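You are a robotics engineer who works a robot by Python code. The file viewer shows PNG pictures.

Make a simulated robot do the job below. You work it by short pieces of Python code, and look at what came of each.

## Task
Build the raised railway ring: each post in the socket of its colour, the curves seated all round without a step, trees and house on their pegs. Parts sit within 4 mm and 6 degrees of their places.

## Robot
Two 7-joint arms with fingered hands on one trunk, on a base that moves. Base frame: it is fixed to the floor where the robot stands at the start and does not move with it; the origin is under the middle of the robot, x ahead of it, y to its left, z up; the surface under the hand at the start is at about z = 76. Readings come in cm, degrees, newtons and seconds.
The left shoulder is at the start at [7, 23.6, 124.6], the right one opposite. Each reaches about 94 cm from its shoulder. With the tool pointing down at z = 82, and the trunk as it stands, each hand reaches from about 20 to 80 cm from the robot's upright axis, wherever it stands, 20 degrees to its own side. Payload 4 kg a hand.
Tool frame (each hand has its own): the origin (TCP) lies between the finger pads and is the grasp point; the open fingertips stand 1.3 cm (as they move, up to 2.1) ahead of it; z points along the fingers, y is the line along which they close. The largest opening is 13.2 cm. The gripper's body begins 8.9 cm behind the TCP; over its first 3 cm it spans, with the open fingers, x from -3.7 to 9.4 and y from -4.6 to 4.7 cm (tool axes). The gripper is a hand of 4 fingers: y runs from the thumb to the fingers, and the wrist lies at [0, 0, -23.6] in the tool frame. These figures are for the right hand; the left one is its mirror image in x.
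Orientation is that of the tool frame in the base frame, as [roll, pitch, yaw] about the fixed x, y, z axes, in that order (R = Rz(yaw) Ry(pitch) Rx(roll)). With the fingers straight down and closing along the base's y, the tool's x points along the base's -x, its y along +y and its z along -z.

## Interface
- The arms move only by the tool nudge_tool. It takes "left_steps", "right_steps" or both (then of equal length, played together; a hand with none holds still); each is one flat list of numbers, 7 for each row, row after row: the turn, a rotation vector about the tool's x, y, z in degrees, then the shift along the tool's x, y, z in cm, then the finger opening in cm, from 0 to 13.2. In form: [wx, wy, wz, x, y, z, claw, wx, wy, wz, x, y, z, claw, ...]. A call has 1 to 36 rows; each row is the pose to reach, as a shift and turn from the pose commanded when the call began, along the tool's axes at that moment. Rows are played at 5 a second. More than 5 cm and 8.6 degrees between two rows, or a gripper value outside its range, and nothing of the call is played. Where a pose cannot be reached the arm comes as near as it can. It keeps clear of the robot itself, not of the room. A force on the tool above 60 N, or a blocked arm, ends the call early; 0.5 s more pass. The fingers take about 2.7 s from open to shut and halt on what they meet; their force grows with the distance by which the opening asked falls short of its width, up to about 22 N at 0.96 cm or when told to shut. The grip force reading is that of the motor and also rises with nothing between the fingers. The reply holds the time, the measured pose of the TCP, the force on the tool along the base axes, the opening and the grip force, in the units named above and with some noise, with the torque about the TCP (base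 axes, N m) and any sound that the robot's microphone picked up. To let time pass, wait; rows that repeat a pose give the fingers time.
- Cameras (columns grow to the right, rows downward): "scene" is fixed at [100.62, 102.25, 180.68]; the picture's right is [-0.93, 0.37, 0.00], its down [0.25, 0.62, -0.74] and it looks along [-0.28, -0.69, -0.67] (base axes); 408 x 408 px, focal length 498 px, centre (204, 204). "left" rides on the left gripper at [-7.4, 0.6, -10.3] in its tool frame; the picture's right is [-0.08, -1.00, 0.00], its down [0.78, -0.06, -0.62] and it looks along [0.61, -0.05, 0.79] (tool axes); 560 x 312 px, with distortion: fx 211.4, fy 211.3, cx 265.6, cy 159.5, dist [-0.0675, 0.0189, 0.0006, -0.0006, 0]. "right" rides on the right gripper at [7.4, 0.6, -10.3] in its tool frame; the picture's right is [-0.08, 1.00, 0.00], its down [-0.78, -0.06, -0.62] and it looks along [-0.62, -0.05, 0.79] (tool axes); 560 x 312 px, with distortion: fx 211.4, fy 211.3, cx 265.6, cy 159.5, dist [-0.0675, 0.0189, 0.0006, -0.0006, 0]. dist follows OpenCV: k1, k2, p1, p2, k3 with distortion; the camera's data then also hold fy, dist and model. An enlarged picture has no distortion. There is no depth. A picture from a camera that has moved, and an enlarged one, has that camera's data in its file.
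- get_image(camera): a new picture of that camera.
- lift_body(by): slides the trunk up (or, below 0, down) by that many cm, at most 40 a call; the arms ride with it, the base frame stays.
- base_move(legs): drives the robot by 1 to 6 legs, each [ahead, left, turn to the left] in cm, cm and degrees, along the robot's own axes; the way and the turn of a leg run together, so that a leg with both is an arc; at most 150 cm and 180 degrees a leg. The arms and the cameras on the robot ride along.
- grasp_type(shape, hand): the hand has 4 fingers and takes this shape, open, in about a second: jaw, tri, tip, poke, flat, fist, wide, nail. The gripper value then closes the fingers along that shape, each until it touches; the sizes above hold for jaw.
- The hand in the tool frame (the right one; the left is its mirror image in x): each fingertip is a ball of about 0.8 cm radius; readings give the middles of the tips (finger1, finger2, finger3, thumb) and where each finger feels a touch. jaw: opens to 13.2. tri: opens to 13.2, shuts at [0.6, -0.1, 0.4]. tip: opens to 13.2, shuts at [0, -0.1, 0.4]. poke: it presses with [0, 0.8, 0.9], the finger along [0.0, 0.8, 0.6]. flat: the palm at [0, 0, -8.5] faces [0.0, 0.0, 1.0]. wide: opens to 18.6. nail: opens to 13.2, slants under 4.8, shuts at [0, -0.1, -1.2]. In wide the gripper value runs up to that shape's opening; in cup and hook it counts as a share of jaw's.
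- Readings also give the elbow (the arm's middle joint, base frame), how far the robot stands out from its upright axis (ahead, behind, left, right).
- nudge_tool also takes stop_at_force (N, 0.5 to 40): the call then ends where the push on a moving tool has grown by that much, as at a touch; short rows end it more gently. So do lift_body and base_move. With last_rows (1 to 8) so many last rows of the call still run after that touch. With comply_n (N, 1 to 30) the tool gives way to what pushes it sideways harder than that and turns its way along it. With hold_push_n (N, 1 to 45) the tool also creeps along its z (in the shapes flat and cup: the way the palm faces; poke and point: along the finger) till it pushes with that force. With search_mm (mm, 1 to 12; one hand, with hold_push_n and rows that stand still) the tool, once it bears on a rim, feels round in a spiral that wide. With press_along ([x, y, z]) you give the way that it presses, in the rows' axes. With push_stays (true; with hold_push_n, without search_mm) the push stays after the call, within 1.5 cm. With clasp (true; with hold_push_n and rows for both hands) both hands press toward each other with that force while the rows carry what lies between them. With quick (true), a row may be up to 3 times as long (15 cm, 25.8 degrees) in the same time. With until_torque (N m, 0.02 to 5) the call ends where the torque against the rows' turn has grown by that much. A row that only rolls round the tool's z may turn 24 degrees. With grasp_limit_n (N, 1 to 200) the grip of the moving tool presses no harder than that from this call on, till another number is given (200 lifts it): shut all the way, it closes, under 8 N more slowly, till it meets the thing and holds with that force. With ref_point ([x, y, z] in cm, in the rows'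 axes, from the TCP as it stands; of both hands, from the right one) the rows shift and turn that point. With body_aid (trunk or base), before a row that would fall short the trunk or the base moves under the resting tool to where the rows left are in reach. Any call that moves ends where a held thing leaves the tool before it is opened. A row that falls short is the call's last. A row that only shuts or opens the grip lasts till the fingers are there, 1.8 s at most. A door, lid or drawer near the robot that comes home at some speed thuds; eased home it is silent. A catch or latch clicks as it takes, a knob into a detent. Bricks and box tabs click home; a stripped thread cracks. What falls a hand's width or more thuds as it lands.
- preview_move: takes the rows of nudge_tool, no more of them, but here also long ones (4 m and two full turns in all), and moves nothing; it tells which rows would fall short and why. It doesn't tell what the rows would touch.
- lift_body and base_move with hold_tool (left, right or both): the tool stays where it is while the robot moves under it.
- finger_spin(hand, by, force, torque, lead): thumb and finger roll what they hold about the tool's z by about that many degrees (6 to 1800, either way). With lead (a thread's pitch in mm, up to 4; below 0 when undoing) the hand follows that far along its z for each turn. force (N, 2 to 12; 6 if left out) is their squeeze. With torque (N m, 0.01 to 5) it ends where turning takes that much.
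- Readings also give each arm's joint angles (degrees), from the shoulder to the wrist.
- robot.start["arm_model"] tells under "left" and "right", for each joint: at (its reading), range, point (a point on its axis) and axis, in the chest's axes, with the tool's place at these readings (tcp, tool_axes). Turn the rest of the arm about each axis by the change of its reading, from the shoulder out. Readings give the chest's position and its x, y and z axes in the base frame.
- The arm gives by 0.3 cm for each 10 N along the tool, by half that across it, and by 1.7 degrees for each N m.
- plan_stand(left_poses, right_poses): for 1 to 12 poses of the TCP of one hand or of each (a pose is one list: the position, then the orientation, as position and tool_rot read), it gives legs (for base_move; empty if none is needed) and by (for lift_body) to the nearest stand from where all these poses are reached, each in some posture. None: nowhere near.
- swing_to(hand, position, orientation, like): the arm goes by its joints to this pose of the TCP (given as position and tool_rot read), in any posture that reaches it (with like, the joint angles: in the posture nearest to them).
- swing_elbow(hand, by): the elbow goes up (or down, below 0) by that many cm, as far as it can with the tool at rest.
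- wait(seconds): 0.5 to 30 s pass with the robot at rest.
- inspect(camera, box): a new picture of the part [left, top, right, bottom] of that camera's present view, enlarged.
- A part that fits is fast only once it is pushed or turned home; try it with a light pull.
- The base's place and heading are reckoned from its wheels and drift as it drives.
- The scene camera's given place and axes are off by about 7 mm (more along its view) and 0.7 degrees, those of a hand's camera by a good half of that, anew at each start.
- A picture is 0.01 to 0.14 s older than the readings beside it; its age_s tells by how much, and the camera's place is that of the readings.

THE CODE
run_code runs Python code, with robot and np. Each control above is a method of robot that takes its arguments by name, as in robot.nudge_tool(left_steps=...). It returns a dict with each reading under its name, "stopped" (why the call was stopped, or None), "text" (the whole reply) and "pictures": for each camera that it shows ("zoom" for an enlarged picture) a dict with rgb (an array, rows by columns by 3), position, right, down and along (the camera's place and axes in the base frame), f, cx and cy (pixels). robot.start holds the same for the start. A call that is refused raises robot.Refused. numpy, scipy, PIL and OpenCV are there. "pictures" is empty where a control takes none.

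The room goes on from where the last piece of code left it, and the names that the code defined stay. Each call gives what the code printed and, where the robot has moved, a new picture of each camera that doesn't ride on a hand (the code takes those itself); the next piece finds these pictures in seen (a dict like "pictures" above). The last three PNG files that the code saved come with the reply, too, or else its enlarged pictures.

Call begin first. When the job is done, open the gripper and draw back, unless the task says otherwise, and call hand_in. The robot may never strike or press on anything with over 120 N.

Request:
begin()

```text
The code runs in /workdir/runs/start0.
time: 0.0
left_position: [48.29, -5.0, 99.94]
left_tool_rot: [-180.0, -0.1, -179.9]
left_force: [-0.2, 0.5, 0.7]
left_moment: [-0.03, 0.03, 0.01]
left_width: 13.19
left_grip_force: 0.1
left_shape: jaw
left_fingertips: [[-2.33, 7.35, 0.57], [-0.08, 7.42, 0.58], [2.36, 7.33, 0.52], [-0.07, -7.63, 0.34]]
left_joint angles: [110.7, 3.0, -103.5, 92.8, -76.5, 20.0, -90.3]
left_elbow: [39.85, 22.2, 136.24]
right_position: [42.89, -50.95, 102.49]
right_tool_rot: [180.0, -0.1, 179.9]
right_force: [-0.1, -0.5, -0.4]
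right_moment: [0.01, 0.01, 0.04]
right_width: 13.18
right_grip_force: 0.0
right_shape: jaw
right_fingertips: [[2.25, 7.41, 0.57], [0.08, 7.43, 0.53], [-2.37, 7.41, 0.49], [0.01, -7.54, 0.42]]
right_joint angles: [-14.7, 119.2, 6.2, 106.7, -71.4, 23.8, 26.1]
right_elbow: [14.61, -53.69, 140.59]
trunk travel left (down, up): [-72.5, 21.5]
robot x, y, heading: [0.22, 0.42, 0.2]
stands out: [58.3, 28.8, 29.9, 61.9]
chest position: [0.5, -0.39, 124.56]
chest axes: [[1.0, 0.0, -0.0032], [0.0, 1.0, 0.002], [0.0032, -0.002, 1.0]]
at 0 s; pictures: scene
```

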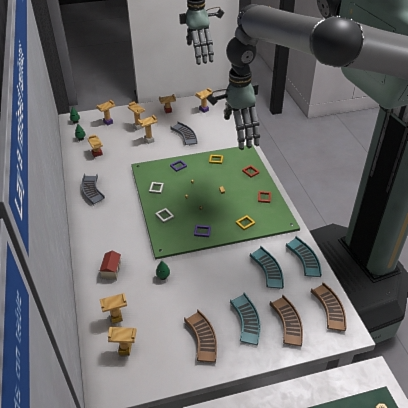

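```python
from PIL import Image
import cv2, time, os
print(robot.start.keys())
print(robot.start['arm_model'])
def save(p,name,scale=1):
    im=Image.fromarray(p['rgb'])
    if scale!=1: im=im.resize((int(im.width*scale),int(im.height*scale)),Image.LANCZOS)
    im.save(name)
r=robot.inspect(camera='scene',box=[50,80,230,220]); p=r['pictures']['zoom']; print({k:v for k,v in p.items() if k!='rgb'},p['rgb'].shape); save(p,'a.png')
r=robot.inspect(camera='scene',box=[125,135,305,265]); save(r['pictures']['zoom'],'b.png')
r=robot.inspect(camera='scene',box=[80,230,360,380]); save(r['pictures']['zoom'],'c.png')
print(r['text'])
```

```text
dict_keys(['stopped', 'text', 'time', 'left_position', 'left_tool_rot', 'left_force', 'left_moment', 'left_width', 'left_grip_force', 'left_shape', 'left_fingertips', 'left_joint angles', 'left_elbow', 'right_position', 'right_tool_rot', 'right_force', 'right_moment', 'right_width', 'right_grip_force', 'right_shape', 'right_fingertips', 'right_joint angles', 'right_elbow', 'trunk travel left (down, up)', 'robot x, y, heading', 'stands out', 'chest position', 'chest axes', 'pictures', 'arm_model'])
{'left': {'at': [110.68, 3.01, -103.53, 92.78, -76.52, 19.95, -90.3], 'range': [[-66.0, 170.0], [-23.0, 147.0], [-147.0, 147.0], [2.0, 144.0], [-84.0, 84.0], [-115.0, 115.0], [-172.0, 172.0]], 'point': [[6.6, 16.47, 0.02], [6.6, 23.8, 0.0], [16.32, 24.35, 3.71], [39.42, 22.6, 11.73], [44.77, -4.63, 6.78], [47.48, -4.64, -0.59], [47.51, -4.66, -6.09]], 'axis': [[0.0, -1.0, 0.002], [-0.3562, 0.0019, 0.9344], [-0.9331, -0.0533, -0.3556], [0.3348, 0.2318, -0.9133], [-0.9384, -0.0061, -0.3455], [-0.0053, 1.0, -0.0033], [-0.0046, 0.0033, 1.0]], 'slides': [False, False, False, False, False, False, False], 'tcp': [47.59, -4.72, -24.22], 'tool_axes': [[-1.0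, -0.0002, -0.0046], [-0.0002, 1.0, -0.0033], [0.0046, -0.0033, -1.0]]}, 'right': {'at': [-14.71, 119.2, 6.21, 106.7, -71.41, 23.82, 26.11], 'range': [[-66.0, 170.0], [-23.0, 147.0], [-147.0, 147.0], [2.0, 144.0], [-84.0, 84.0], [-115.0, 115.0], [-172.0, 172.0]], 'point': [[6.6, -15.98, 0.08], [6.6, -23.3, 0.1], [7.87, -32.39, 5.04], [13.94, -53.43, 16.06], [40.68, -47.57, 9.29], [42.11, -50.44, 2.13], [42.14, -50.46, -3.37]], 'axis': [[0.0, -1.0, 0.002], [-0.968, 0.0005, 0.2508], [0.1223, -0.872, 0.474], [0.1129, 0.4867, 0.8662], [0.4006, -0.8201, 0.4086], [0.8979, 0.4403, 0.0036], [0.0055, -0.003, -1.0]], 'slides': [False, False, False, False, False, False, False], 'tcp': [42.24, -50.51, -21.51], 'tool_axes': [[-1.0, -0.0002, -0.0055], [-0.0002, 1.0, -0.003], [0.0055, -0.003, -1.0]]}}
{'position': array([100.62, 102.25, 180.68]), 'right': array([-0.9287,  0.3709,  0.    ]), 'down': array([ 0.2477,  0.6202, -0.7443]), 'along': array([-0.2761, -0.6912, -0.6678]), 'f': 1129.1, 'cx': 349.1, 'cy': 326.4, 'age_s': 0.088} (408, 408, 3)
1.46 times; it has an f, cx and cy of its own
at 0 s; pictures: a.png, b.png, c.png
```

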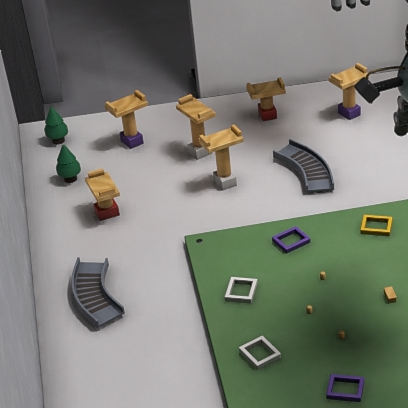

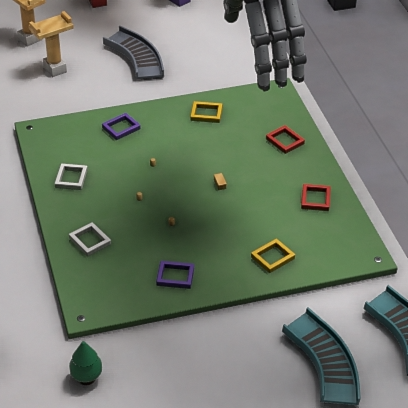

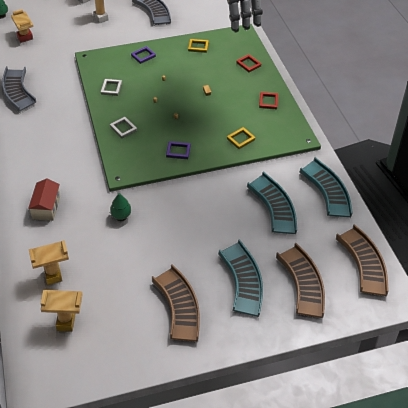

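```python
def zoom(cam,box,name=None,scale=2):
    r=robot.inspect(camera=cam,box=box); p=r['pictures']['zoom']
    if name: save(p,name,scale)
    return p
zoom('scene',[65,85,165,165],'a.png');zoom('scene',[90,240,180,365],'b.png');zoom('scene',[175,225,355,375],'c.png',2.5)
```

```text
at 0 s; pictures: a.png, b.png, c.png
```

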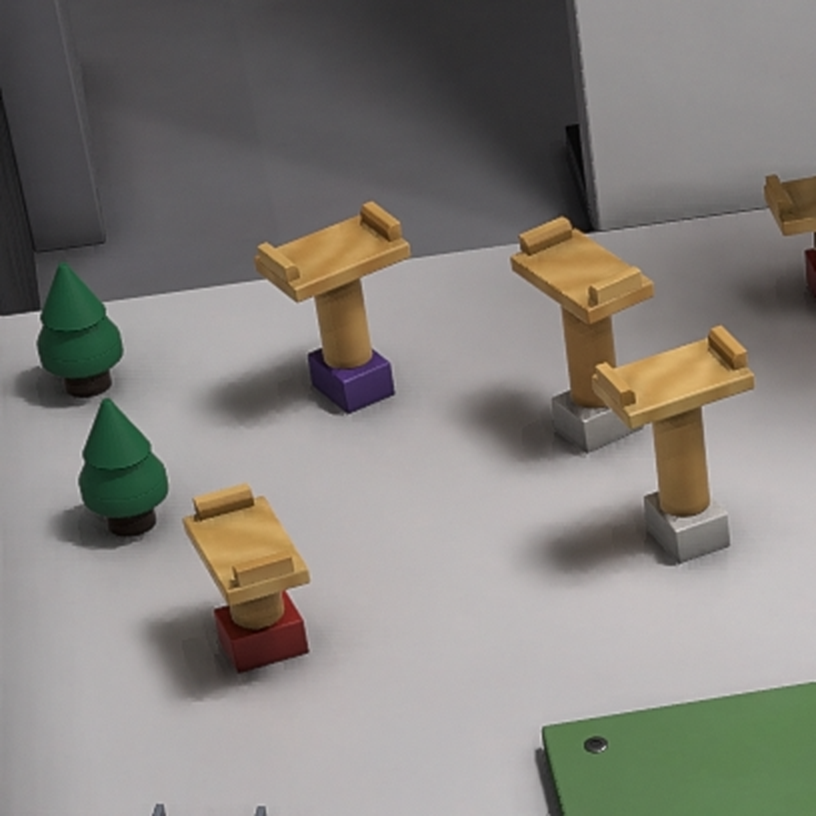

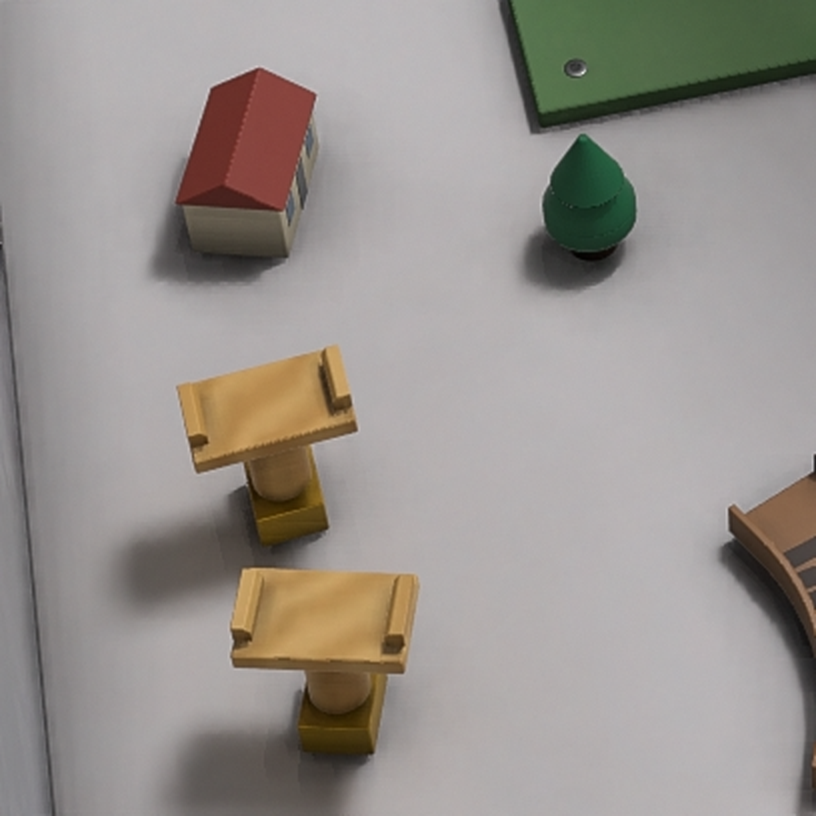

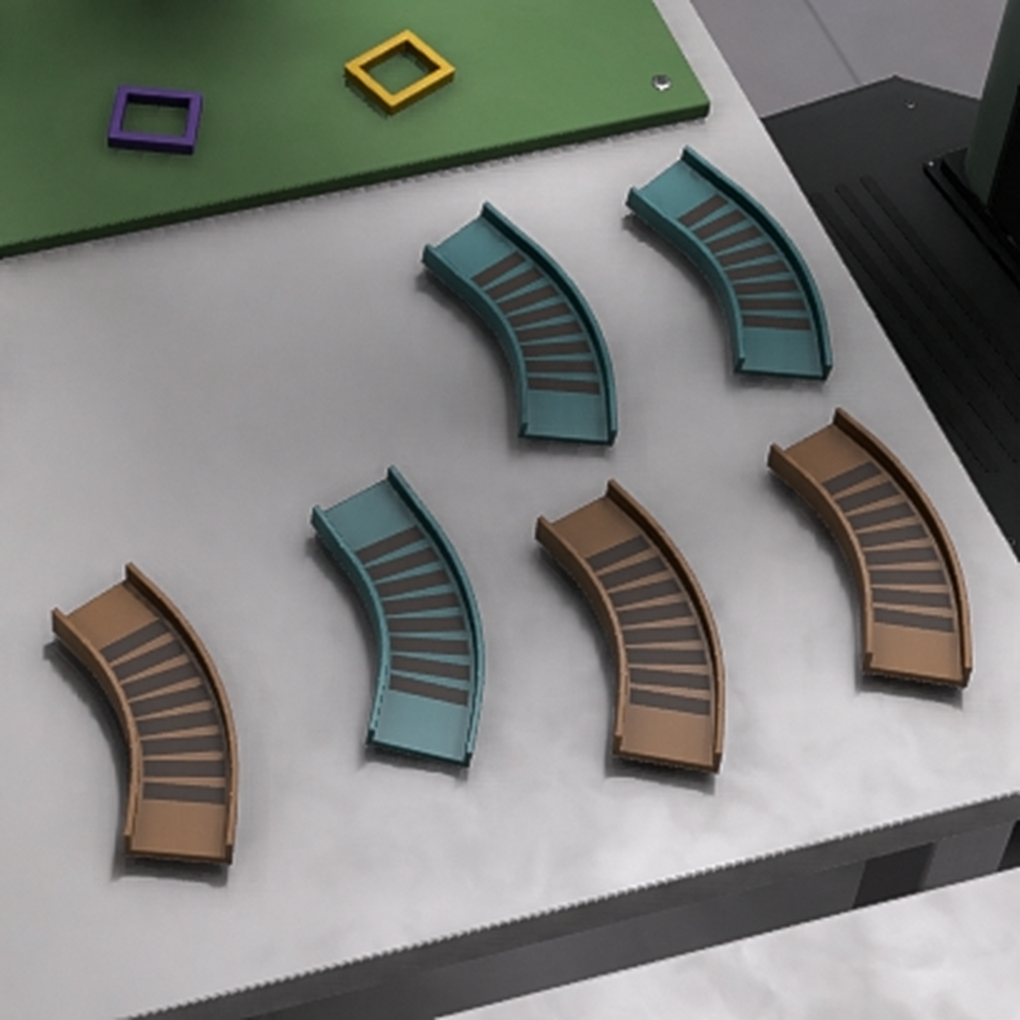

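```python
for c in ['left','right']:
    r=robot.get_image(camera=c); p=r['pictures'][c]; print({k:v for k,v in p.items() if k!='rgb'}); save(p,c+'.png',2)
```

```text
{'position': array([ 55.69,  -4.55, 110.22]), 'right': array([ 0.0788, -0.9969, -0.001 ]), 'down': array([-0.7842, -0.0627,  0.6174]), 'along': array([-0.6155, -0.0479, -0.7867]), 'f': 211.4, 'cx': 265.6, 'cy': 159.5, 'fy': 211.3, 'dist': array([-0.0675,  0.0189,  0.0006, -0.0006,  0.    ]), 'model': 'radial', 'age_s': 0.091}
{'position': array([ 35.48, -50.34, 112.94]), 'right': array([ 7.75e-02,  9.97e-01, -3.00e-04]), 'down': array([ 0.785 , -0.0608,  0.6165]), 'along': array([ 0.6147, -0.048 , -0.7873]), 'f': 211.4, 'cx': 265.6, 'cy': 159.5, 'fy': 211.3, 'dist': array([-0.0675,  0.0189,  0.0006, -0.0006,  0.    ]), 'model': 'radial', 'age_s': 0.078}
at 0 s; pictures: left.png, right.png
```

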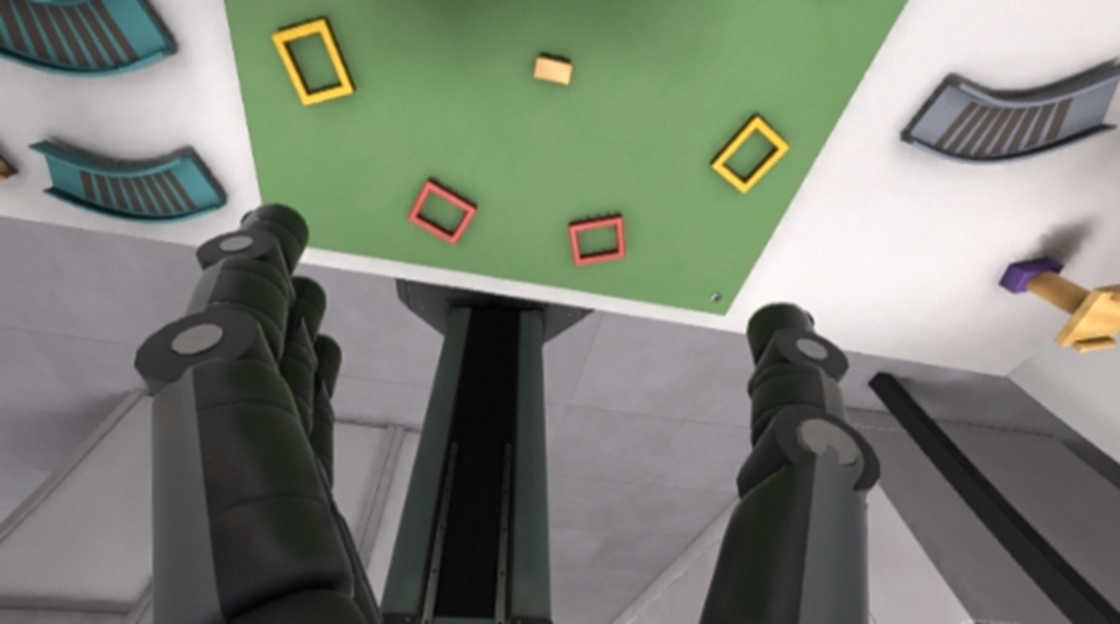

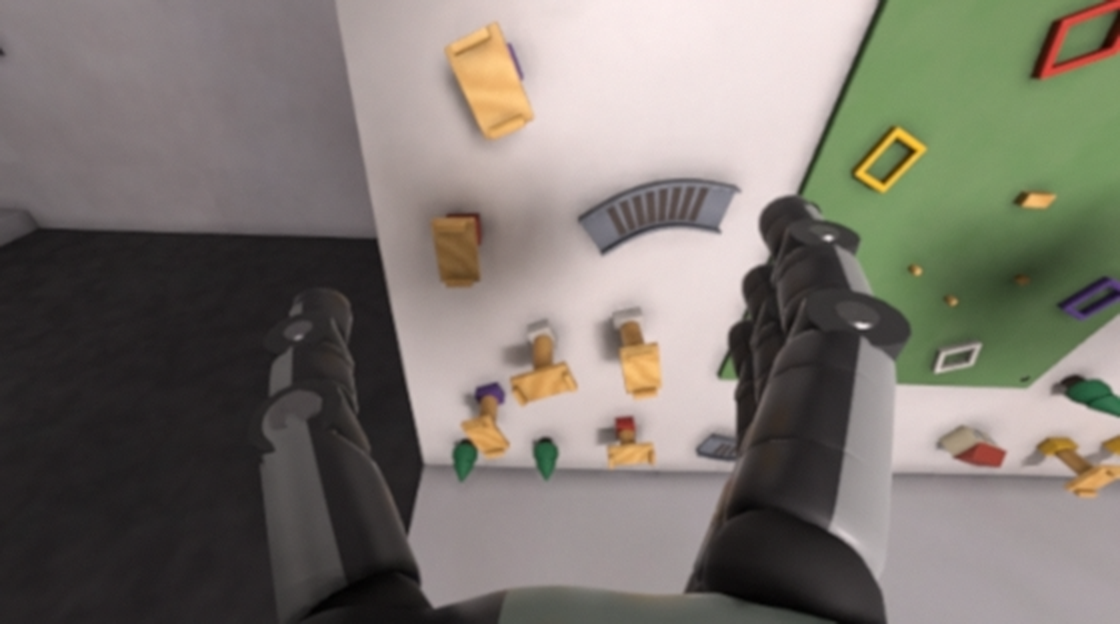

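```python
from scipy.spatial.transform import Rotation as Rot
def ray(p,u,v):
    if 'dist' in p and p['dist'] is not None:
        K=np.array([[p['f'],0,p['cx']],[0,p.get('fy',p['f']),p['cy']],[0,0,1.]])
        xy=cv2.undistortPointsIter(np.array([[[u,v]]],float),K,np.array(p['dist'],float),None,None,(cv2.TERM_CRITERIA_COUNT|cv2.TERM_CRITERIA_EPS,50,1e-9))[0,0]
    else: xy=[(u-p['cx'])/p['f'],(v-p['cy'])/p['f']]
    d=np.array(p['right'])*xy[0]+np.array(p['down'])*xy[1]+np.array(p['along'])
    return np.array(p['position'],float),d/np.linalg.norm(d)
def onz(p,u,v,z):
    o,d=ray(p,u,v); return o+d*(z-o[2])/d[2]
def proj(p,P):
    P=np.asarray(P,float); q=P-np.array(p['position'])
    z=q@np.array(p['along']); x=q@np.array(p['right'])/z; y=q@np.array(p['down'])/z
    if 'dist' in p and p['dist'] is not None:
        k1,k2,p1,p2,k3=p['dist']; r2=x*x+y*y; f=1+k1*r2+k2*r2*r2+k3*r2**3
        x,y=x*f+2*p1*x*y+p2*(r2+2*x*x), y*f+p1*(r2+2*y*y)+2*p2*x*y
    return np.stack([p['f']*x+p['cx'],p.get('fy',p['f'])*y+p['cy']],-1)
def ortho(p,x0,x1,y0,y1,z,s=10,grid=5):
    # picture: up = +x, left = +y
    xs=x1-(np.arange(int((x1-x0)*s))+.5)/s; ys=y1-(np.arange(int((y1-y0)*s))+.5)/s
    X,Y=np.meshgrid(xs,ys,indexing='ij'); uv=proj(p,np.stack([X,Y,np.full_like(X,z)],-1)).astype(np.float32)
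    im=cv2.remap(np.ascontiguousarray(p['rgb']),uv[...,0],uv[...,1],cv2.INTER_CUBIC)
    if grid:
        ov=im.copy()
        for x in np.arange(np.ceil(x0/grid)*grid,x1,grid):
            r=int((x1-x)*s); cv2.line(ov,(0,r),(im.shape[1],r),(0,255,255),1); cv2.putText(im,'%g'%x,(2,r-2),0,0.45,(255,0,0),1);cv2.putText(ov,'%g'%x,(2,r-2),0,0.45,(255,0,0),1)
        for y in np.arange(np.ceil(y0/grid)*grid,y1,grid):
            c=int((y1-y)*s); cv2.line(ov,(c,0),(c,im.shape[0]),(0,255,255),1); cv2.putText(im,'%g'%y,(c+2,12),0,0.45,(255,0,0),1);cv2.putText(ov,'%g'%y,(c+2,12),0,0.45,(255,0,0),1)
        im=cv2.addWeighted(im,0.75,ov,0.25,0)
    return im
S0=robot.start['pictures']['scene']
p=robot.get_image(camera='scene')['pictures']['scene']
Image.fromarray(ortho(p,15,105,-75,70,76,10)).save('a.png')
```

```text
at 0 s; pictures: a.png
```

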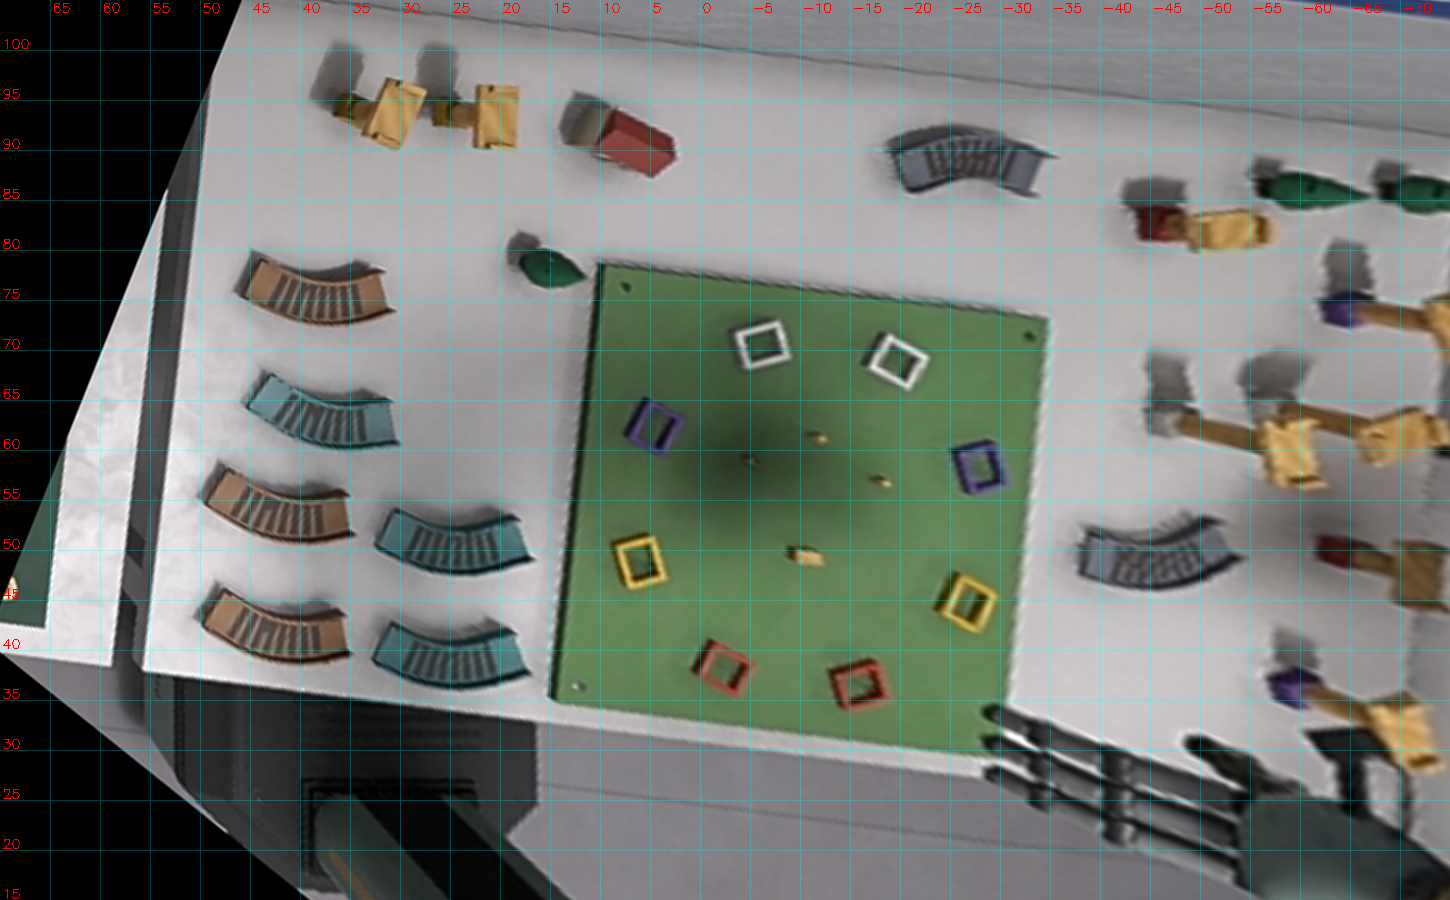

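```python
import pickle
np.set_printoptions(precision=3,suppress=True,linewidth=170)
ST={'r':robot.start}
def upd(r):
    if 'left_position' in r or 'right_position' in r:
        d=dict(ST['r']); d.update(r); ST['r']=d
    return r
def RM(rpy): return Rot.from_euler('xyz',rpy,degrees=True).as_matrix()
def RPY(R): return Rot.from_matrix(R).as_euler('xyz',degrees=True)
def Rz(a): return Rot.from_euler('z',a,degrees=True).as_matrix()
def Rx(a): return Rot.from_euler('x',a,degrees=True).as_matrix()
def Ry(a): return Rot.from_euler('y',a,degrees=True).as_matrix()
def cur(h): r=ST['r']; return np.array(r[h+'_position'],float),RM(r[h+'_tool_rot'])
D0=np.diag([-1.,1,-1])
def DOWN(yaw): return Rz(yaw)@D0   # yaw=0: tool y along base +y
for i in range(5):
    r=upd(robot.wait(seconds=0.5)); print(r['left_position'],r['left_tool_rot'],r['left_force'],r['right_position'],r['right_tool_rot'],r['robot x, y, heading'])
print(r['text'])
for i in range(3):
    r=robot.get_image(camera='left'); p=r['pictures']['left']; print(r.keys(),p['position'],p['along'])
r=robot.inspect(camera='left',box=[200,80,340,160]); p=r['pictures']['zoom']; print({k:v for k,v in p.items() if k!='rgb'},p['rgb'].shape); save(p,'a.png',2); print(r['text'])
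```

```text
[48.28, -4.99, 99.97] [179.9, -0.2, -179.9] [0.4, -0.2, -0.6] [42.71, -51.08, 102.51] [180.0, -0.1, 179.9] [0.22, 0.42, 0.2]
[48.29, -5.02, 99.97] [179.9, -0.2, -179.9] [0.5, -0.1, 0.2] [42.72, -51.08, 102.51] [180.0, -0.1, 179.9] [0.22, 0.42, 0.2]
[48.29, -5.02, 99.97] [179.9, -0.2, -179.9] [0.1, 0.5, 0.1] [42.72, -51.08, 102.51] [180.0, -0.1, 179.9] [0.22, 0.42, 0.2]
[48.29, -5.02, 99.96] [179.9, -0.2, -179.9] [0.8, -0.3, -0.7] [42.72, -51.08, 102.51] [180.0, -0.1, 179.9] [0.22, 0.42, 0.2]
[48.29, -5.02, 99.97] [179.9, -0.2, -179.9] [0.2, 0.2, -0.5] [42.72, -51.08, 102.51] [180.0, -0.1, 179.9] [0.22, 0.42, 0.2]
time: 2.5
left_position: [48.29, -5.02, 99.97]
left_tool_rot: [179.9, -0.2, -179.9]
left_force: [0.2, 0.2, -0.5]
left_mean force: [0.03, 0.07, -0.07]
left_moment: [-0.02, 0.02, 0.0]
left_width: 13.19
left_grip_force: 0.0
left_shape: jaw
left_fingertips: [[-2.33, 7.35, 0.57], [-0.08, 7.42, 0.58], [2.36, 7.33, 0.52], [-0.07, -7.63, 0.34]]
left_joint angles: [110.7, 2.9, -103.5, 92.7, -76.6, 20.1, -90.3]
left_elbow: [39.85, 22.2, 136.24]
right_position: [42.72, -51.08, 102.51]
right_tool_rot: [180.0, -0.1, 179.9]
right_force: [-0.9, 0.4, -1.1]
right_mean force: [0.46, 0.27, -0.26]
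right_moment: [0.04, -0.03, -0.01]
right_width: 13.18
right_grip_force: 0.1
right_shape: jaw
right_fingertips: [[2.25, 7.41, 0.57], [0.08, 7.43, 0.53], [-2.37, 7.41, 0.49], [0.01, -7.54, 0.42]]
right_joint angles: [-14.6, 119.1, 6.1, 106.7, -71.5, 23.9, 26.0]
right_elbow: [14.32, -53.45, 140.44]
trunk travel left (down, up): [-72.5, 21.5]
robot x, y, heading: [0.22, 0.42, 0.2]
stands out: [58.3, 28.8, 29.8, 61.9]
chest position: [0.5, -0.39, 124.56]
chest axes: [[1.0, 0.0, -0.0032], [0.0, 1.0, 0.002], [0.0032, -0.002, 1.0]]
dict_keys(['stopped', 'text', 'taken', 'pictures']) [ 55.69  -4.58 110.24] [-0.616 -0.047 -0.786]
dict_keys(['stopped', 'text', 'taken', 'pictures']) [ 55.69  -4.58 110.24] [-0.616 -0.047 -0.786]
dict_keys(['stopped', 'text', 'taken', 'pictures']) [ 55.69  -4.58 110.24] [-0.616 -0.047 -0.786]
{'position': array([ 55.69,  -4.58, 110.24]), 'right': array([ 0.079, -0.997, -0.002]), 'down': array([-0.784, -0.063,  0.618]), 'along': array([-0.616, -0.047, -0.786]), 'f': 807.9, 'cx': 262.4, 'cy': 309.6, 'age_s': 0.08} (312, 560, 3)
3.82 times; it has an f, cx and cy of its own
at 3 s; pictures: scene, a.png
```

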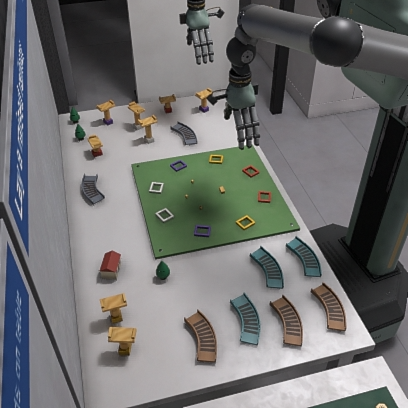

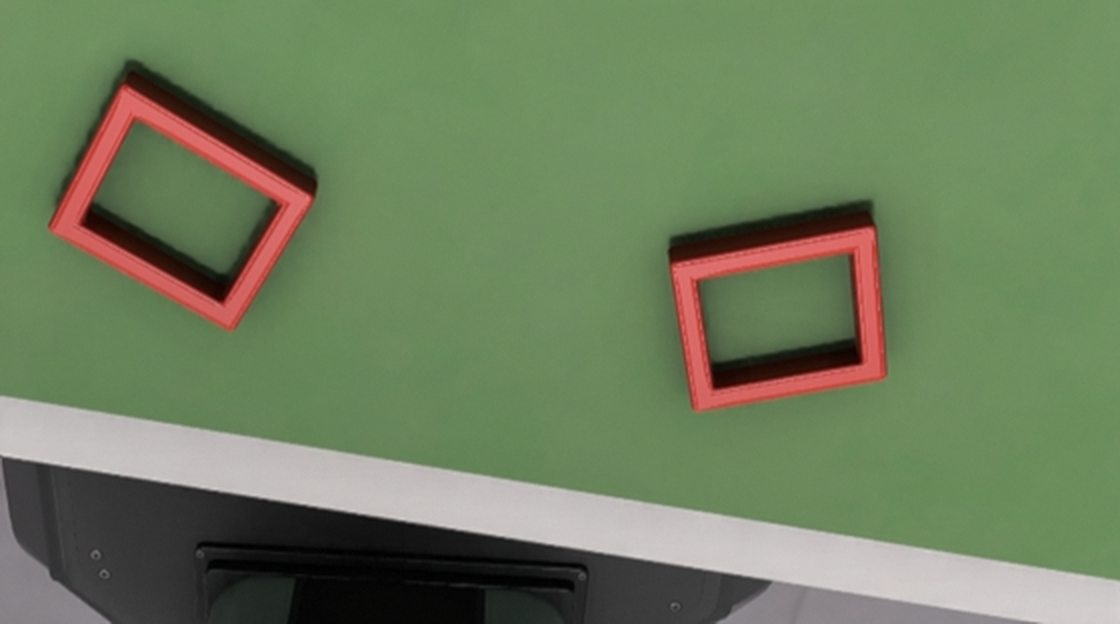

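```python
CL={'left':13.2,'right':13.2}
def mkrows(h,way,claw=None,step=3.5,rstep=7.0,hold=0):
    p0,R0=cur(h); rows=[]; pa,Ra=p0,R0
    c=CL[h] if claw is None else claw
    for pb,Rb in way:
        pb=np.array(pb,float) if pb is not None else pa; Rb=Ra if Rb is None else Rb
        rv=Rot.from_matrix(Ra.T@Rb).as_rotvec()
        n=max(1,int(np.ceil(max(np.linalg.norm(pb-pa)/step,np.degrees(np.linalg.norm(rv))/rstep))))
        for i in range(1,n+1):
            p=pa+(pb-pa)*i/n; R=Ra@Rot.from_rotvec(rv*i/n).as_matrix()
            rows.append((p,R,c))
        pa,Ra=pb,Rb
    rows+= [rows[-1]]*hold
    return rows
def flat(rows,p0,R0):
    out=[]
    for p,R,c in rows:
        out+=list(np.degrees(Rot.from_matrix(R0.T@R).as_rotvec()))+list(R0.T@(p-p0))+[c]
    return [float(round(x,4)) for x in out]
def st(h,r=None):
    r=r or ST['r']
    print(h,'pos',r[h+'_position'],'rot',r[h+'_tool_rot'],'F',r.get(h+'_force'),'w',r[h+'_width'],'g',r[h+'_grip_force'],'q',r[h+'_joint angles'])
def extra(r):
    for l in r['text'].split('\n'):
        k=l.split(':')[0]
        if not any(k.startswith(a) for a in ['time','left_','right_','trunk travel','robot x','stands out','chest']): print('  >>',l)
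def path(h,way,claw=None,step=3.5,rstep=7.0,hold=0,v=True,**kw):
    rows=mkrows(h,way,claw,step,rstep,hold)
    if claw is not None: CL[h]=claw
    while rows:
        p0,R0=cur(h); n=0
        while n<min(36,len(rows)) and Rot.from_matrix(R0.T@rows[n][1]).magnitude()<np.radians(150): n+=1
        ch,rows=rows[:n],rows[n:]
        r=upd(robot.nudge_tool(**{h+'_steps':flat(ch,p0,R0)},**kw))
        extra(r)
        if r['stopped']: print('STOPPED',r['stopped']); break
    if v: st(h)
    return r
def go(h,p=None,R=None,**kw): return path(h,[(p,R)],**kw)
def prev(h,way):
    p0,R0=cur(h); rows=mkrows(h,way,None,step=15,rstep=30)
    r=robot.preview_move(**{h+'_steps':flat(rows[:36],p0,R0)}); print(r['text']); return r
prev('left',[([45,5,104],DOWN(90)),([42,5,104],DOWN(180))])
```

```text
every row is in reach
left fingertips at the last pose, as now bent (base frame): [[39.5, -2.4, 103.6], [41.8, -2.4, 103.6], [44.1, -2.4, 103.6], [41.8, 12.6, 103.6]]
at 3 s; pictures: scene
```

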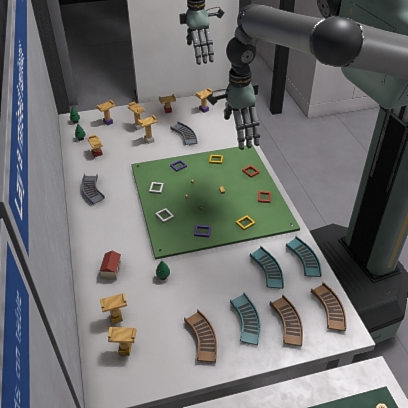

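```python
r=path('left',[([47,0,104],DOWN(90)),([47,0,102],DOWN(180))])
def img(c,name=None,scale=2):
    p=robot.get_image(camera=c)['pictures'][c]
    if c!='scene': p['tcp']=cur(c); p['cam']=c
    if name: save(p,name,scale)
    return p
p=img('left','a.png')
```

```text
>> left joints allow a turn about the tool's z of: [250.0, -110.0]
  >> left joints allow a turn about the tool's z of: [280.0, -80.0]
left pos [46.93, -0.05, 102.14] rot [179.8, -0.2, 0.0] F [-0.1, 0.4, -0.5] w 13.19 g 0.0 q [118.5, 10.8, -108.6, 104.0, -70.4, 23.7, 92.9]
at 9 s; pictures: scene, a.png
```

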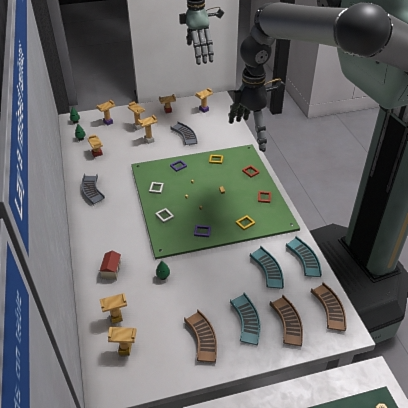

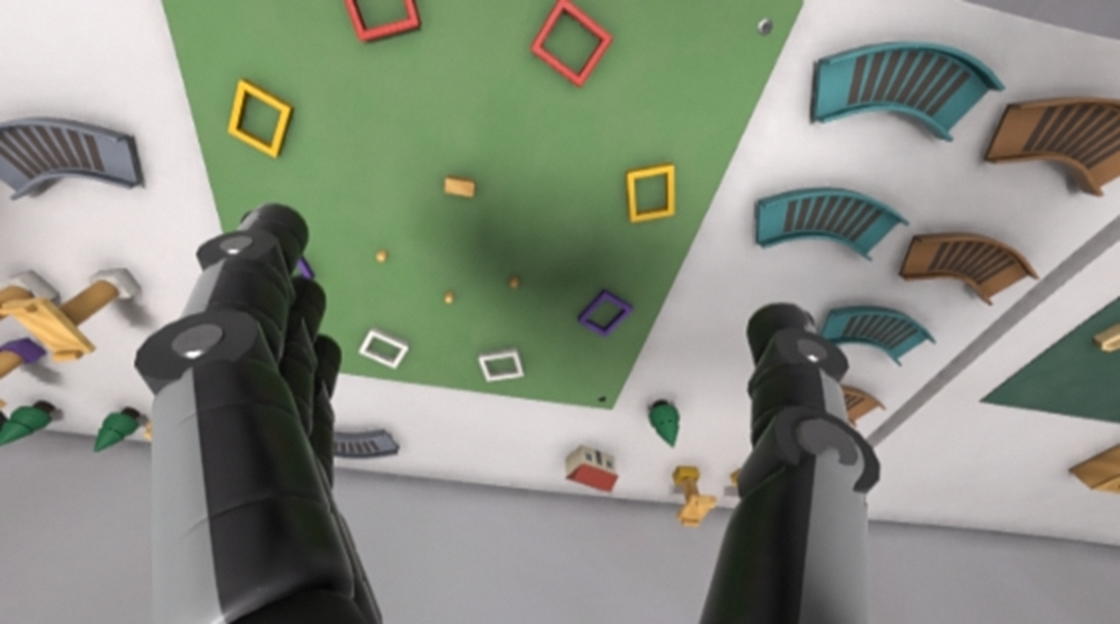

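```python
def zoomat(c,P,half=3.5,name=None,scale=2,full=None,zmax=6):
    # zoom on world point P covering +-half cm
    f=full or img(c)
    u,v=proj(f,P); d=(np.array(P)-f['position'])@f['along']
    H,W=f['rgb'].shape[:2]
    hh=max(f['f']*half/d,H/2/zmax); hw=hh*W/H
    if d<=0 or not(0<u<W and 0<v<H): return None
    box=[max(0,u-hw),max(0,v-hh),min(W,u+hw),min(H,v+hh)]
    p=robot.inspect(camera=c,box=[int(round(b)) for b in box])['pictures']['zoom']
    p['cam']=c
    if c!='scene': p['tcp']=cur(c)
    if name: save(p,name,scale)
    return p
f=img('left')
zoomat('left',onz(f,286,22,77),3,'a.png',full=f); zoomat('left',onz(f,228,120,77),8,'b.png',full=f); zoomat('left',onz(f,450,45,77),6,'c.png',full=f);
```

```text
at 9 s; pictures: a.png, b.png, c.png
```

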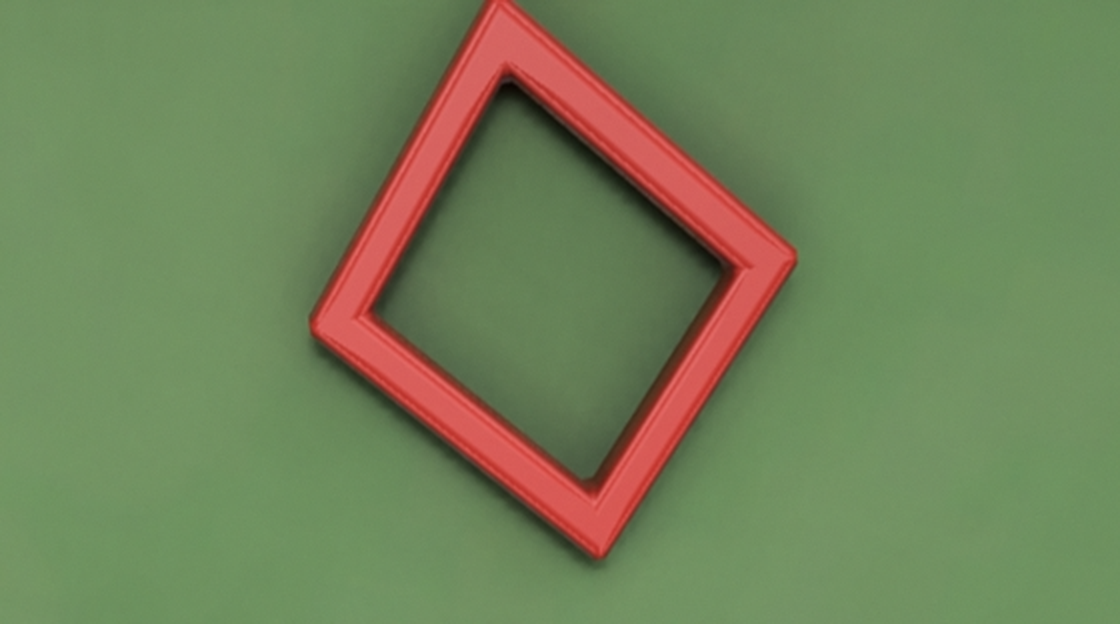

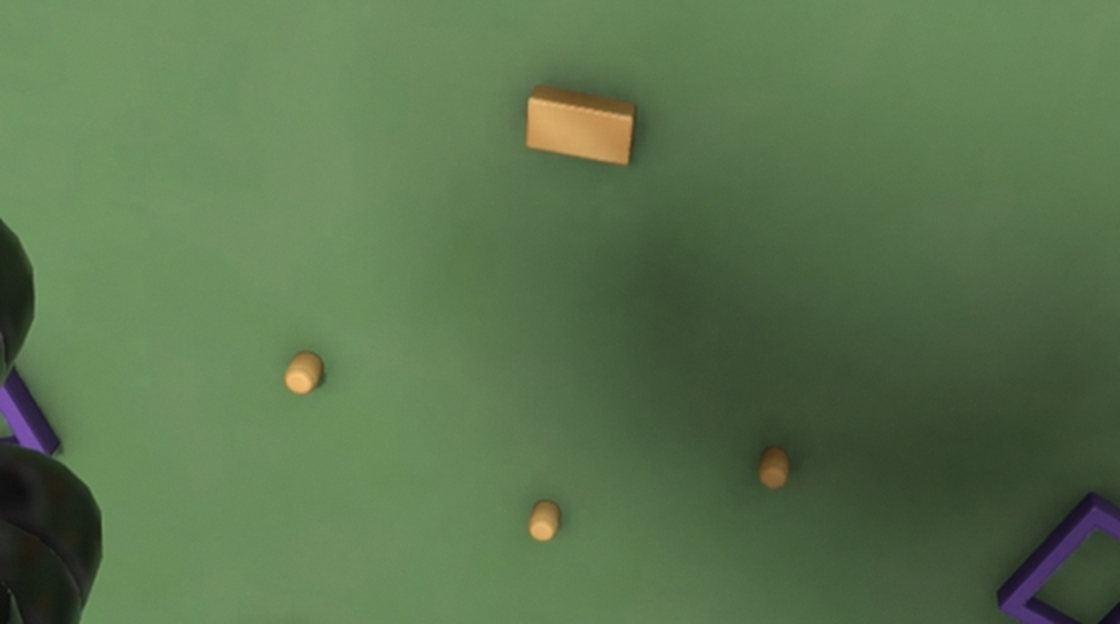

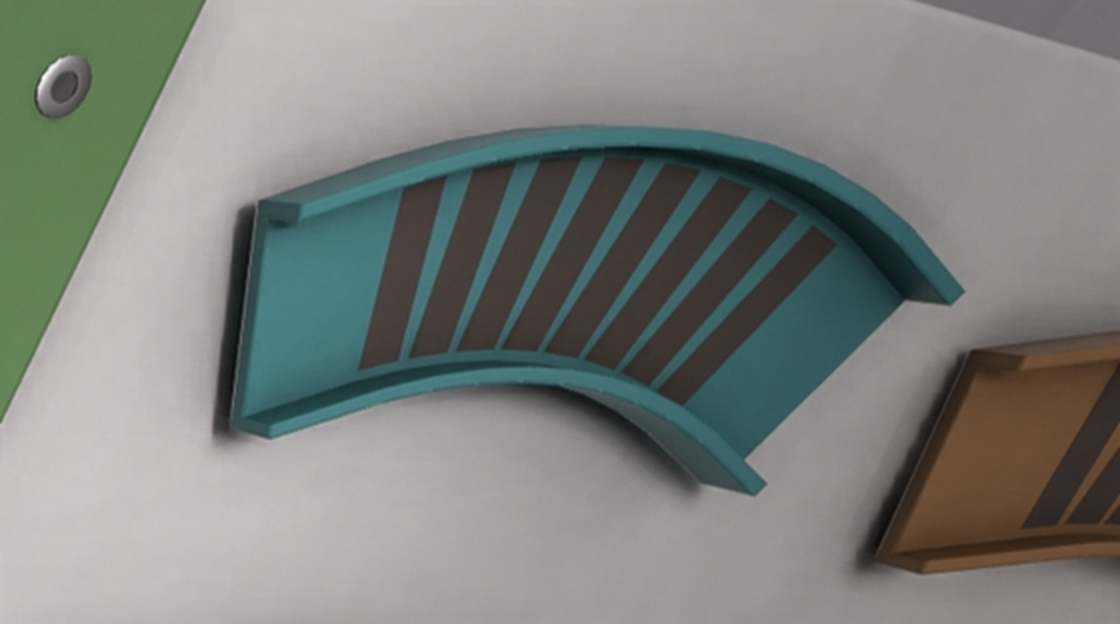

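```python
f=img('left')
for uv in [(286,21),(191,3),(130,59),(325,96),(303,156),(250,183),(192,174)]: print(onz(f,*uv,77.6))
pts=np.array([onz(f,*uv,77.6) for uv in [(286,21),(130,59),(325,96),(303,156),(250,183),(192,174)]])
A=np.c_[2*pts[:,:2],np.ones(len(pts))]; s=np.linalg.lstsq(A,(pts[:,:2]**2).sum(1),rcond=None)[0]; print(s[:2],np.sqrt(s[2]+s[0]**2+s[1]**2), np.degrees(np.arctan2(pts[:,1]-s[1],pts[:,0]-s[0])))
C0=s[:2]; R0_=np.sqrt(s[2]+s[0]**2+s[1]**2)
```

```text
[41.82   2.375 77.6  ]
[ 40.621 -10.746  77.6  ]
[ 48.465 -21.289  77.6  ]
[52.219 10.489 77.6  ]
[65.283  9.097 77.6  ]
[73.963 -1.6   77.6  ]
[ 72.221 -14.632  77.6  ]
[57.059 -6.177] 17.405682582092677 [ 150.702 -119.626  106.194   61.701   15.15   -29.147]
at 9 s; pictures: none, as the robot has not moved
```

```python
SOCK=lambda k,C=C0,R=17.4,a0=15.7: np.array([C[0]+R*np.cos(np.radians(a0+45*k)),C[1]+R*np.sin(np.radians(a0+45*k)),77.6])
SCOL=['white','purple','yellow','red','red','yellow','purple','white']
FM={}
def fingermask(c,f):
    # static mask of open fingers in the full picture (2x coordinates measured by eye)
    m=np.zeros((624,1120),np.uint8)
    if c=='left':
        polys=[[(235,195),(315,195),(350,340),(350,520),(395,624),(140,624),(125,340),(190,235)],[(740,295),(820,295),(890,460),(880,624),(690,624),(730,470)]]
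    else:
        polys=[[(755,190),(830,190),(920,320),(900,624),(680,624),(725,330)],[(285,280),(360,280),(385,460),(440,590),(700,570),(700,624),(265,624),(245,420)]]
    for q in polys: cv2.fillPoly(m,[np.array(q,np.int32)],1)
    return m[::2,::2]
CAL={'left':[],'right':[]}
def calviews(c):
    upd(robot.wait(seconds=0.5))
    f=img(c); m=fingermask(c,f); n=[]
    for k in range(8):
        P=SOCK(k); cs=P+np.array([[a,b,0] for a in(-3,0,3) for b in(-3,0,3)])
        if ((cs-f['position'])@f['along']).min()<5: continue
        uv=proj(f,cs)
        if (uv[:,0].min()<2 or uv[:,0].max()>557 or uv[:,1].min()<2 or uv[:,1].max()>309): continue
        if m[uv[:,1].astype(int),uv[:,0].astype(int)].any(): continue
        p=zoomat(c,P,4,full=f); p['k']=k; p['pose_id']=ST['r']['time']; CAL[c].append(p); n.append(k)
    print('sockets',n)
calviews('left')
for P,R in [([47,-5,94],DOWN(180)),([50,-3,104],DOWN(180)@Ry(-20)),([57,5,98],DOWN(230)),([57,5,97],DOWN(135)),([57,-8,97],DOWN(90)),([60,-5,103],DOWN(90)@Ry(-15))]:
    go('left',P,R); calviews('left')
img('left','a.png');
```

```text
sockets [0, 1, 2, 5, 7]
  >> left joints allow a turn about the tool's z of: [220.0, -80.0]
left pos [47.17, -5.18, 93.54] rot [-179.9, 0.1, -0.1] F [0.1, -0.3, -0.1] w 13.19 g 0.1 q [109.5, 1.0, -112.6, 95.7, -66.0, 17.2, 94.4]
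sockets [0, 1, 2, 7]
  >> left joints allow a turn about the tool's z of: [280.0, -100.0]
left pos [49.86, -2.78, 104.4] rot [179.9, 19.8, 0.0] F [-0.6, 0.8, -0.8] w 13.19 g 0.0 q [120.4, -4.8, -123.4, 73.2, -71.0, 58.1, 72.6]
sockets [0, 1, 2, 3, 4, 7]
  >> left joints allow a turn about the tool's z of: [310.0, -50.0]
left pos [56.97, 5.25, 98.09] rot [179.9, 0.4, 50.1] F [0.7, 0.3, -0.1] w 13.19 g 0.2 q [112.0, 11.9, -115.5, 85.4, -70.7, 23.2, 122.7]
sockets [1, 2]
  >> left joints allow a turn about the tool's z of: [220.0, -150.0]
left pos [57.09, 4.67, 96.87] rot [-179.9, 0.3, -45.1] F [0.4, -0.3, 0.4] w 13.19 g 0.0 q [118.6, 6.7, -128.9, 87.6, -56.0, 29.8, 34.9]
sockets [0, 1, 4, 7]
  >> left joints allow a turn about the tool's z of: [180.0, -190.0]
left pos [56.86, -7.86, 97.0] rot [-179.7, 0.1, -89.9] F [0.2, 1.0, 0.5] w 13.19 g 0.0 q [115.1, -11.0, -125.9, 70.9, -58.1, 35.7, -5.7]
sockets [5, 6, 7]
  >> left hand out of reach, approached as far as the arm can: row 2 (row 2: the arm would meet the robot's body; short by 0.6 cm and 1.0 degrees)
  >> left joints allow a turn about the tool's z of: [0.0, -200.0]
left pos [58.88, -6.43, 100.68] rot [179.9, 8.5, -89.8] F [-0.1, -0.6, -0.4] w 13.19 g 0.0 q [117.8, -20.8, -133.7, 57.5, -66.6, 48.0, -15.0]
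sockets [0, 5, 6, 7]
at 24 s; pictures: scene, a.png
```

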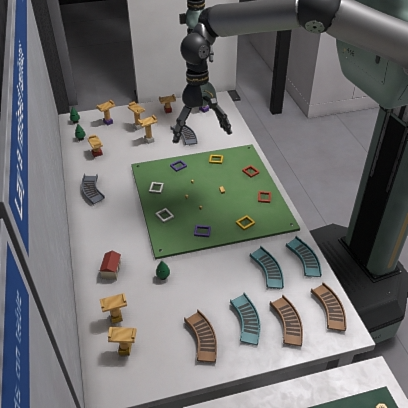

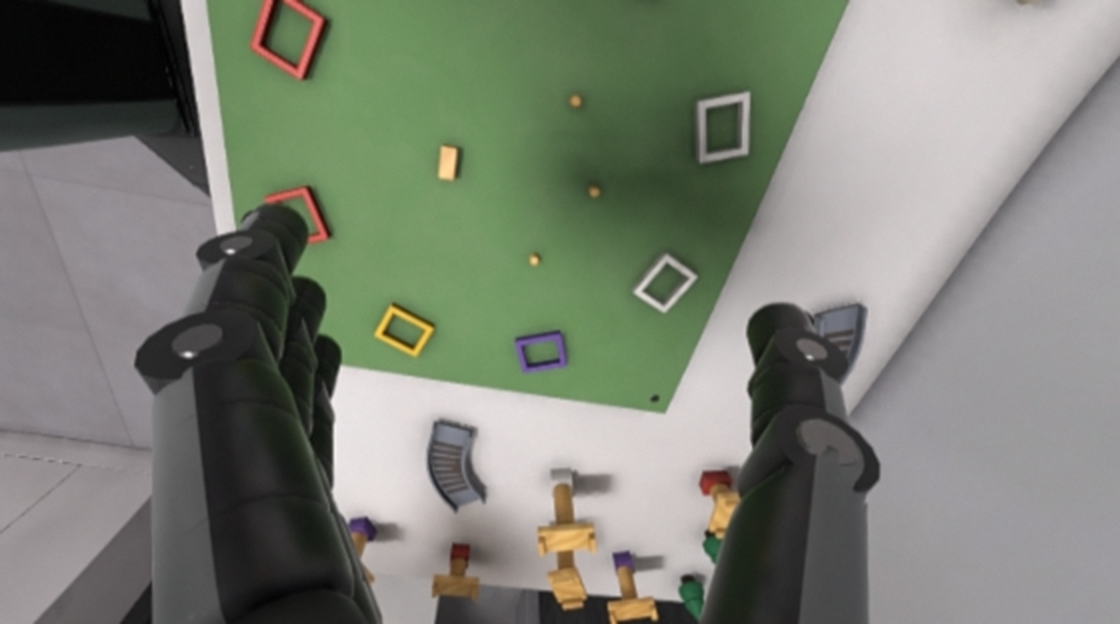

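```python
for P,R in [([57,2,96],DOWN(45)),([62,0,97],DOWN(0)),([58,4,102],DOWN(0)@Ry(-15)),([58,-3,93],DOWN(-30)),([57,-3,95],DOWN(-65))]:
    go('left',P,R); calviews('left')
print(len(CAL['left']))
def mosaic(ims,cols=4,w=420):
    ims=[cv2.resize(i,(w,int(i.shape[0]*w/i.shape[1])),interpolation=cv2.INTER_AREA if i.shape[1]>w else cv2.INTER_CUBIC) for i in ims]
    hmax=max(i.shape[0] for i in ims); ims=[np.pad(i,((0,hmax-i.shape[0]),(0,0),(0,0))) for i in ims]
    while len(ims)%cols: ims.append(np.zeros_like(ims[0]))
    return np.vstack([np.hstack(ims[i:i+cols]) for i in range(0,len(ims),cols)])
def sq(c,a,half,z,hy=None):
    hy=half if hy is None else hy
    q=np.array([[half,hy],[-half,hy],[-half,-hy],[half,-hy]])@Rz(a)[:2,:2].T+np.array(c[:2])
    return np.c_[q,np.full(4,z)]
def drawpoly(im,p,P,col=(0,255,255),closed=True,s=1):
    uv=(proj(p,P)+.5*0)*s; cv2.polylines(im,[np.round(uv*16).astype(np.int32)],closed,col,1,cv2.LINE_AA,4)
ims=[]
for p in CAL['left']:
    im=p['rgb'].copy(); k=p['k']
    drawpoly(im,p,sq(SOCK(k),15.7+45*k,2.1,77.6)); drawpoly(im,p,sq(SOCK(k),15.7+45*k,1.6,77.6)); ims.append(im)
Image.fromarray(mosaic(ims,6,280)).save('a.png')
```

```text
>> left joints allow a turn about the tool's z of: [130.0, -240.0]
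left pos [57.07, 2.58, 95.85] rot [179.9, 0.1, -135.1] F [0.0, 0.4, 0.3] w 13.19 g 0.1 q [117.1, 3.5, -128.6, 85.4, -55.2, 29.6, -53.3]
sockets [4, 5, 7]
  >> left joints allow a turn about the tool's z of: [80.0, -290.0]
left pos [61.85, -0.15, 96.86] rot [179.7, 0.0, 179.7] F [-0.5, 1.1, -0.2] w 13.19 g 0.0 q [113.3, -4.2, -129.2, 67.0, -60.1, 36.6, -107.4]
sockets [2, 3, 4, 6]
  >> left joints allow a turn about the tool's z of: [90.0, -270.0]
left pos [58.0, 4.0, 102.2] rot [-179.9, 15.1, -179.8] F [-0.7, 0.0, 0.2] w 13.19 g 0.1 q [123.8, 11.6, -121.8, 99.3, -59.5, 13.7, -93.6]
sockets [1, 2, 3, 4, 6]
  >> left joints allow a turn about the tool's z of: [60.0, -310.0]
left pos [58.05, -3.53, 92.94] rot [179.8, -0.1, 149.8] F [0.2, -0.4, 0.1] w 13.2 g 0.1 q [112.4, -6.3, -130.1, 74.3, -53.6, 32.2, -127.0]
sockets [2, 3, 5]
  >> left joints allow a turn about the tool's z of: [20.0, -350.0]
left pos [56.94, -2.62, 94.78] rot [-179.8, 0.2, 115.1] F [-0.1, 0.6, 1.2] w 13.2 g 0.0 q [119.1, -6.2, -135.1, 81.1, -45.0, 35.3, -154.8]
sockets [2, 3, 4]
46
at 35 s; pictures: scene, a.png
```

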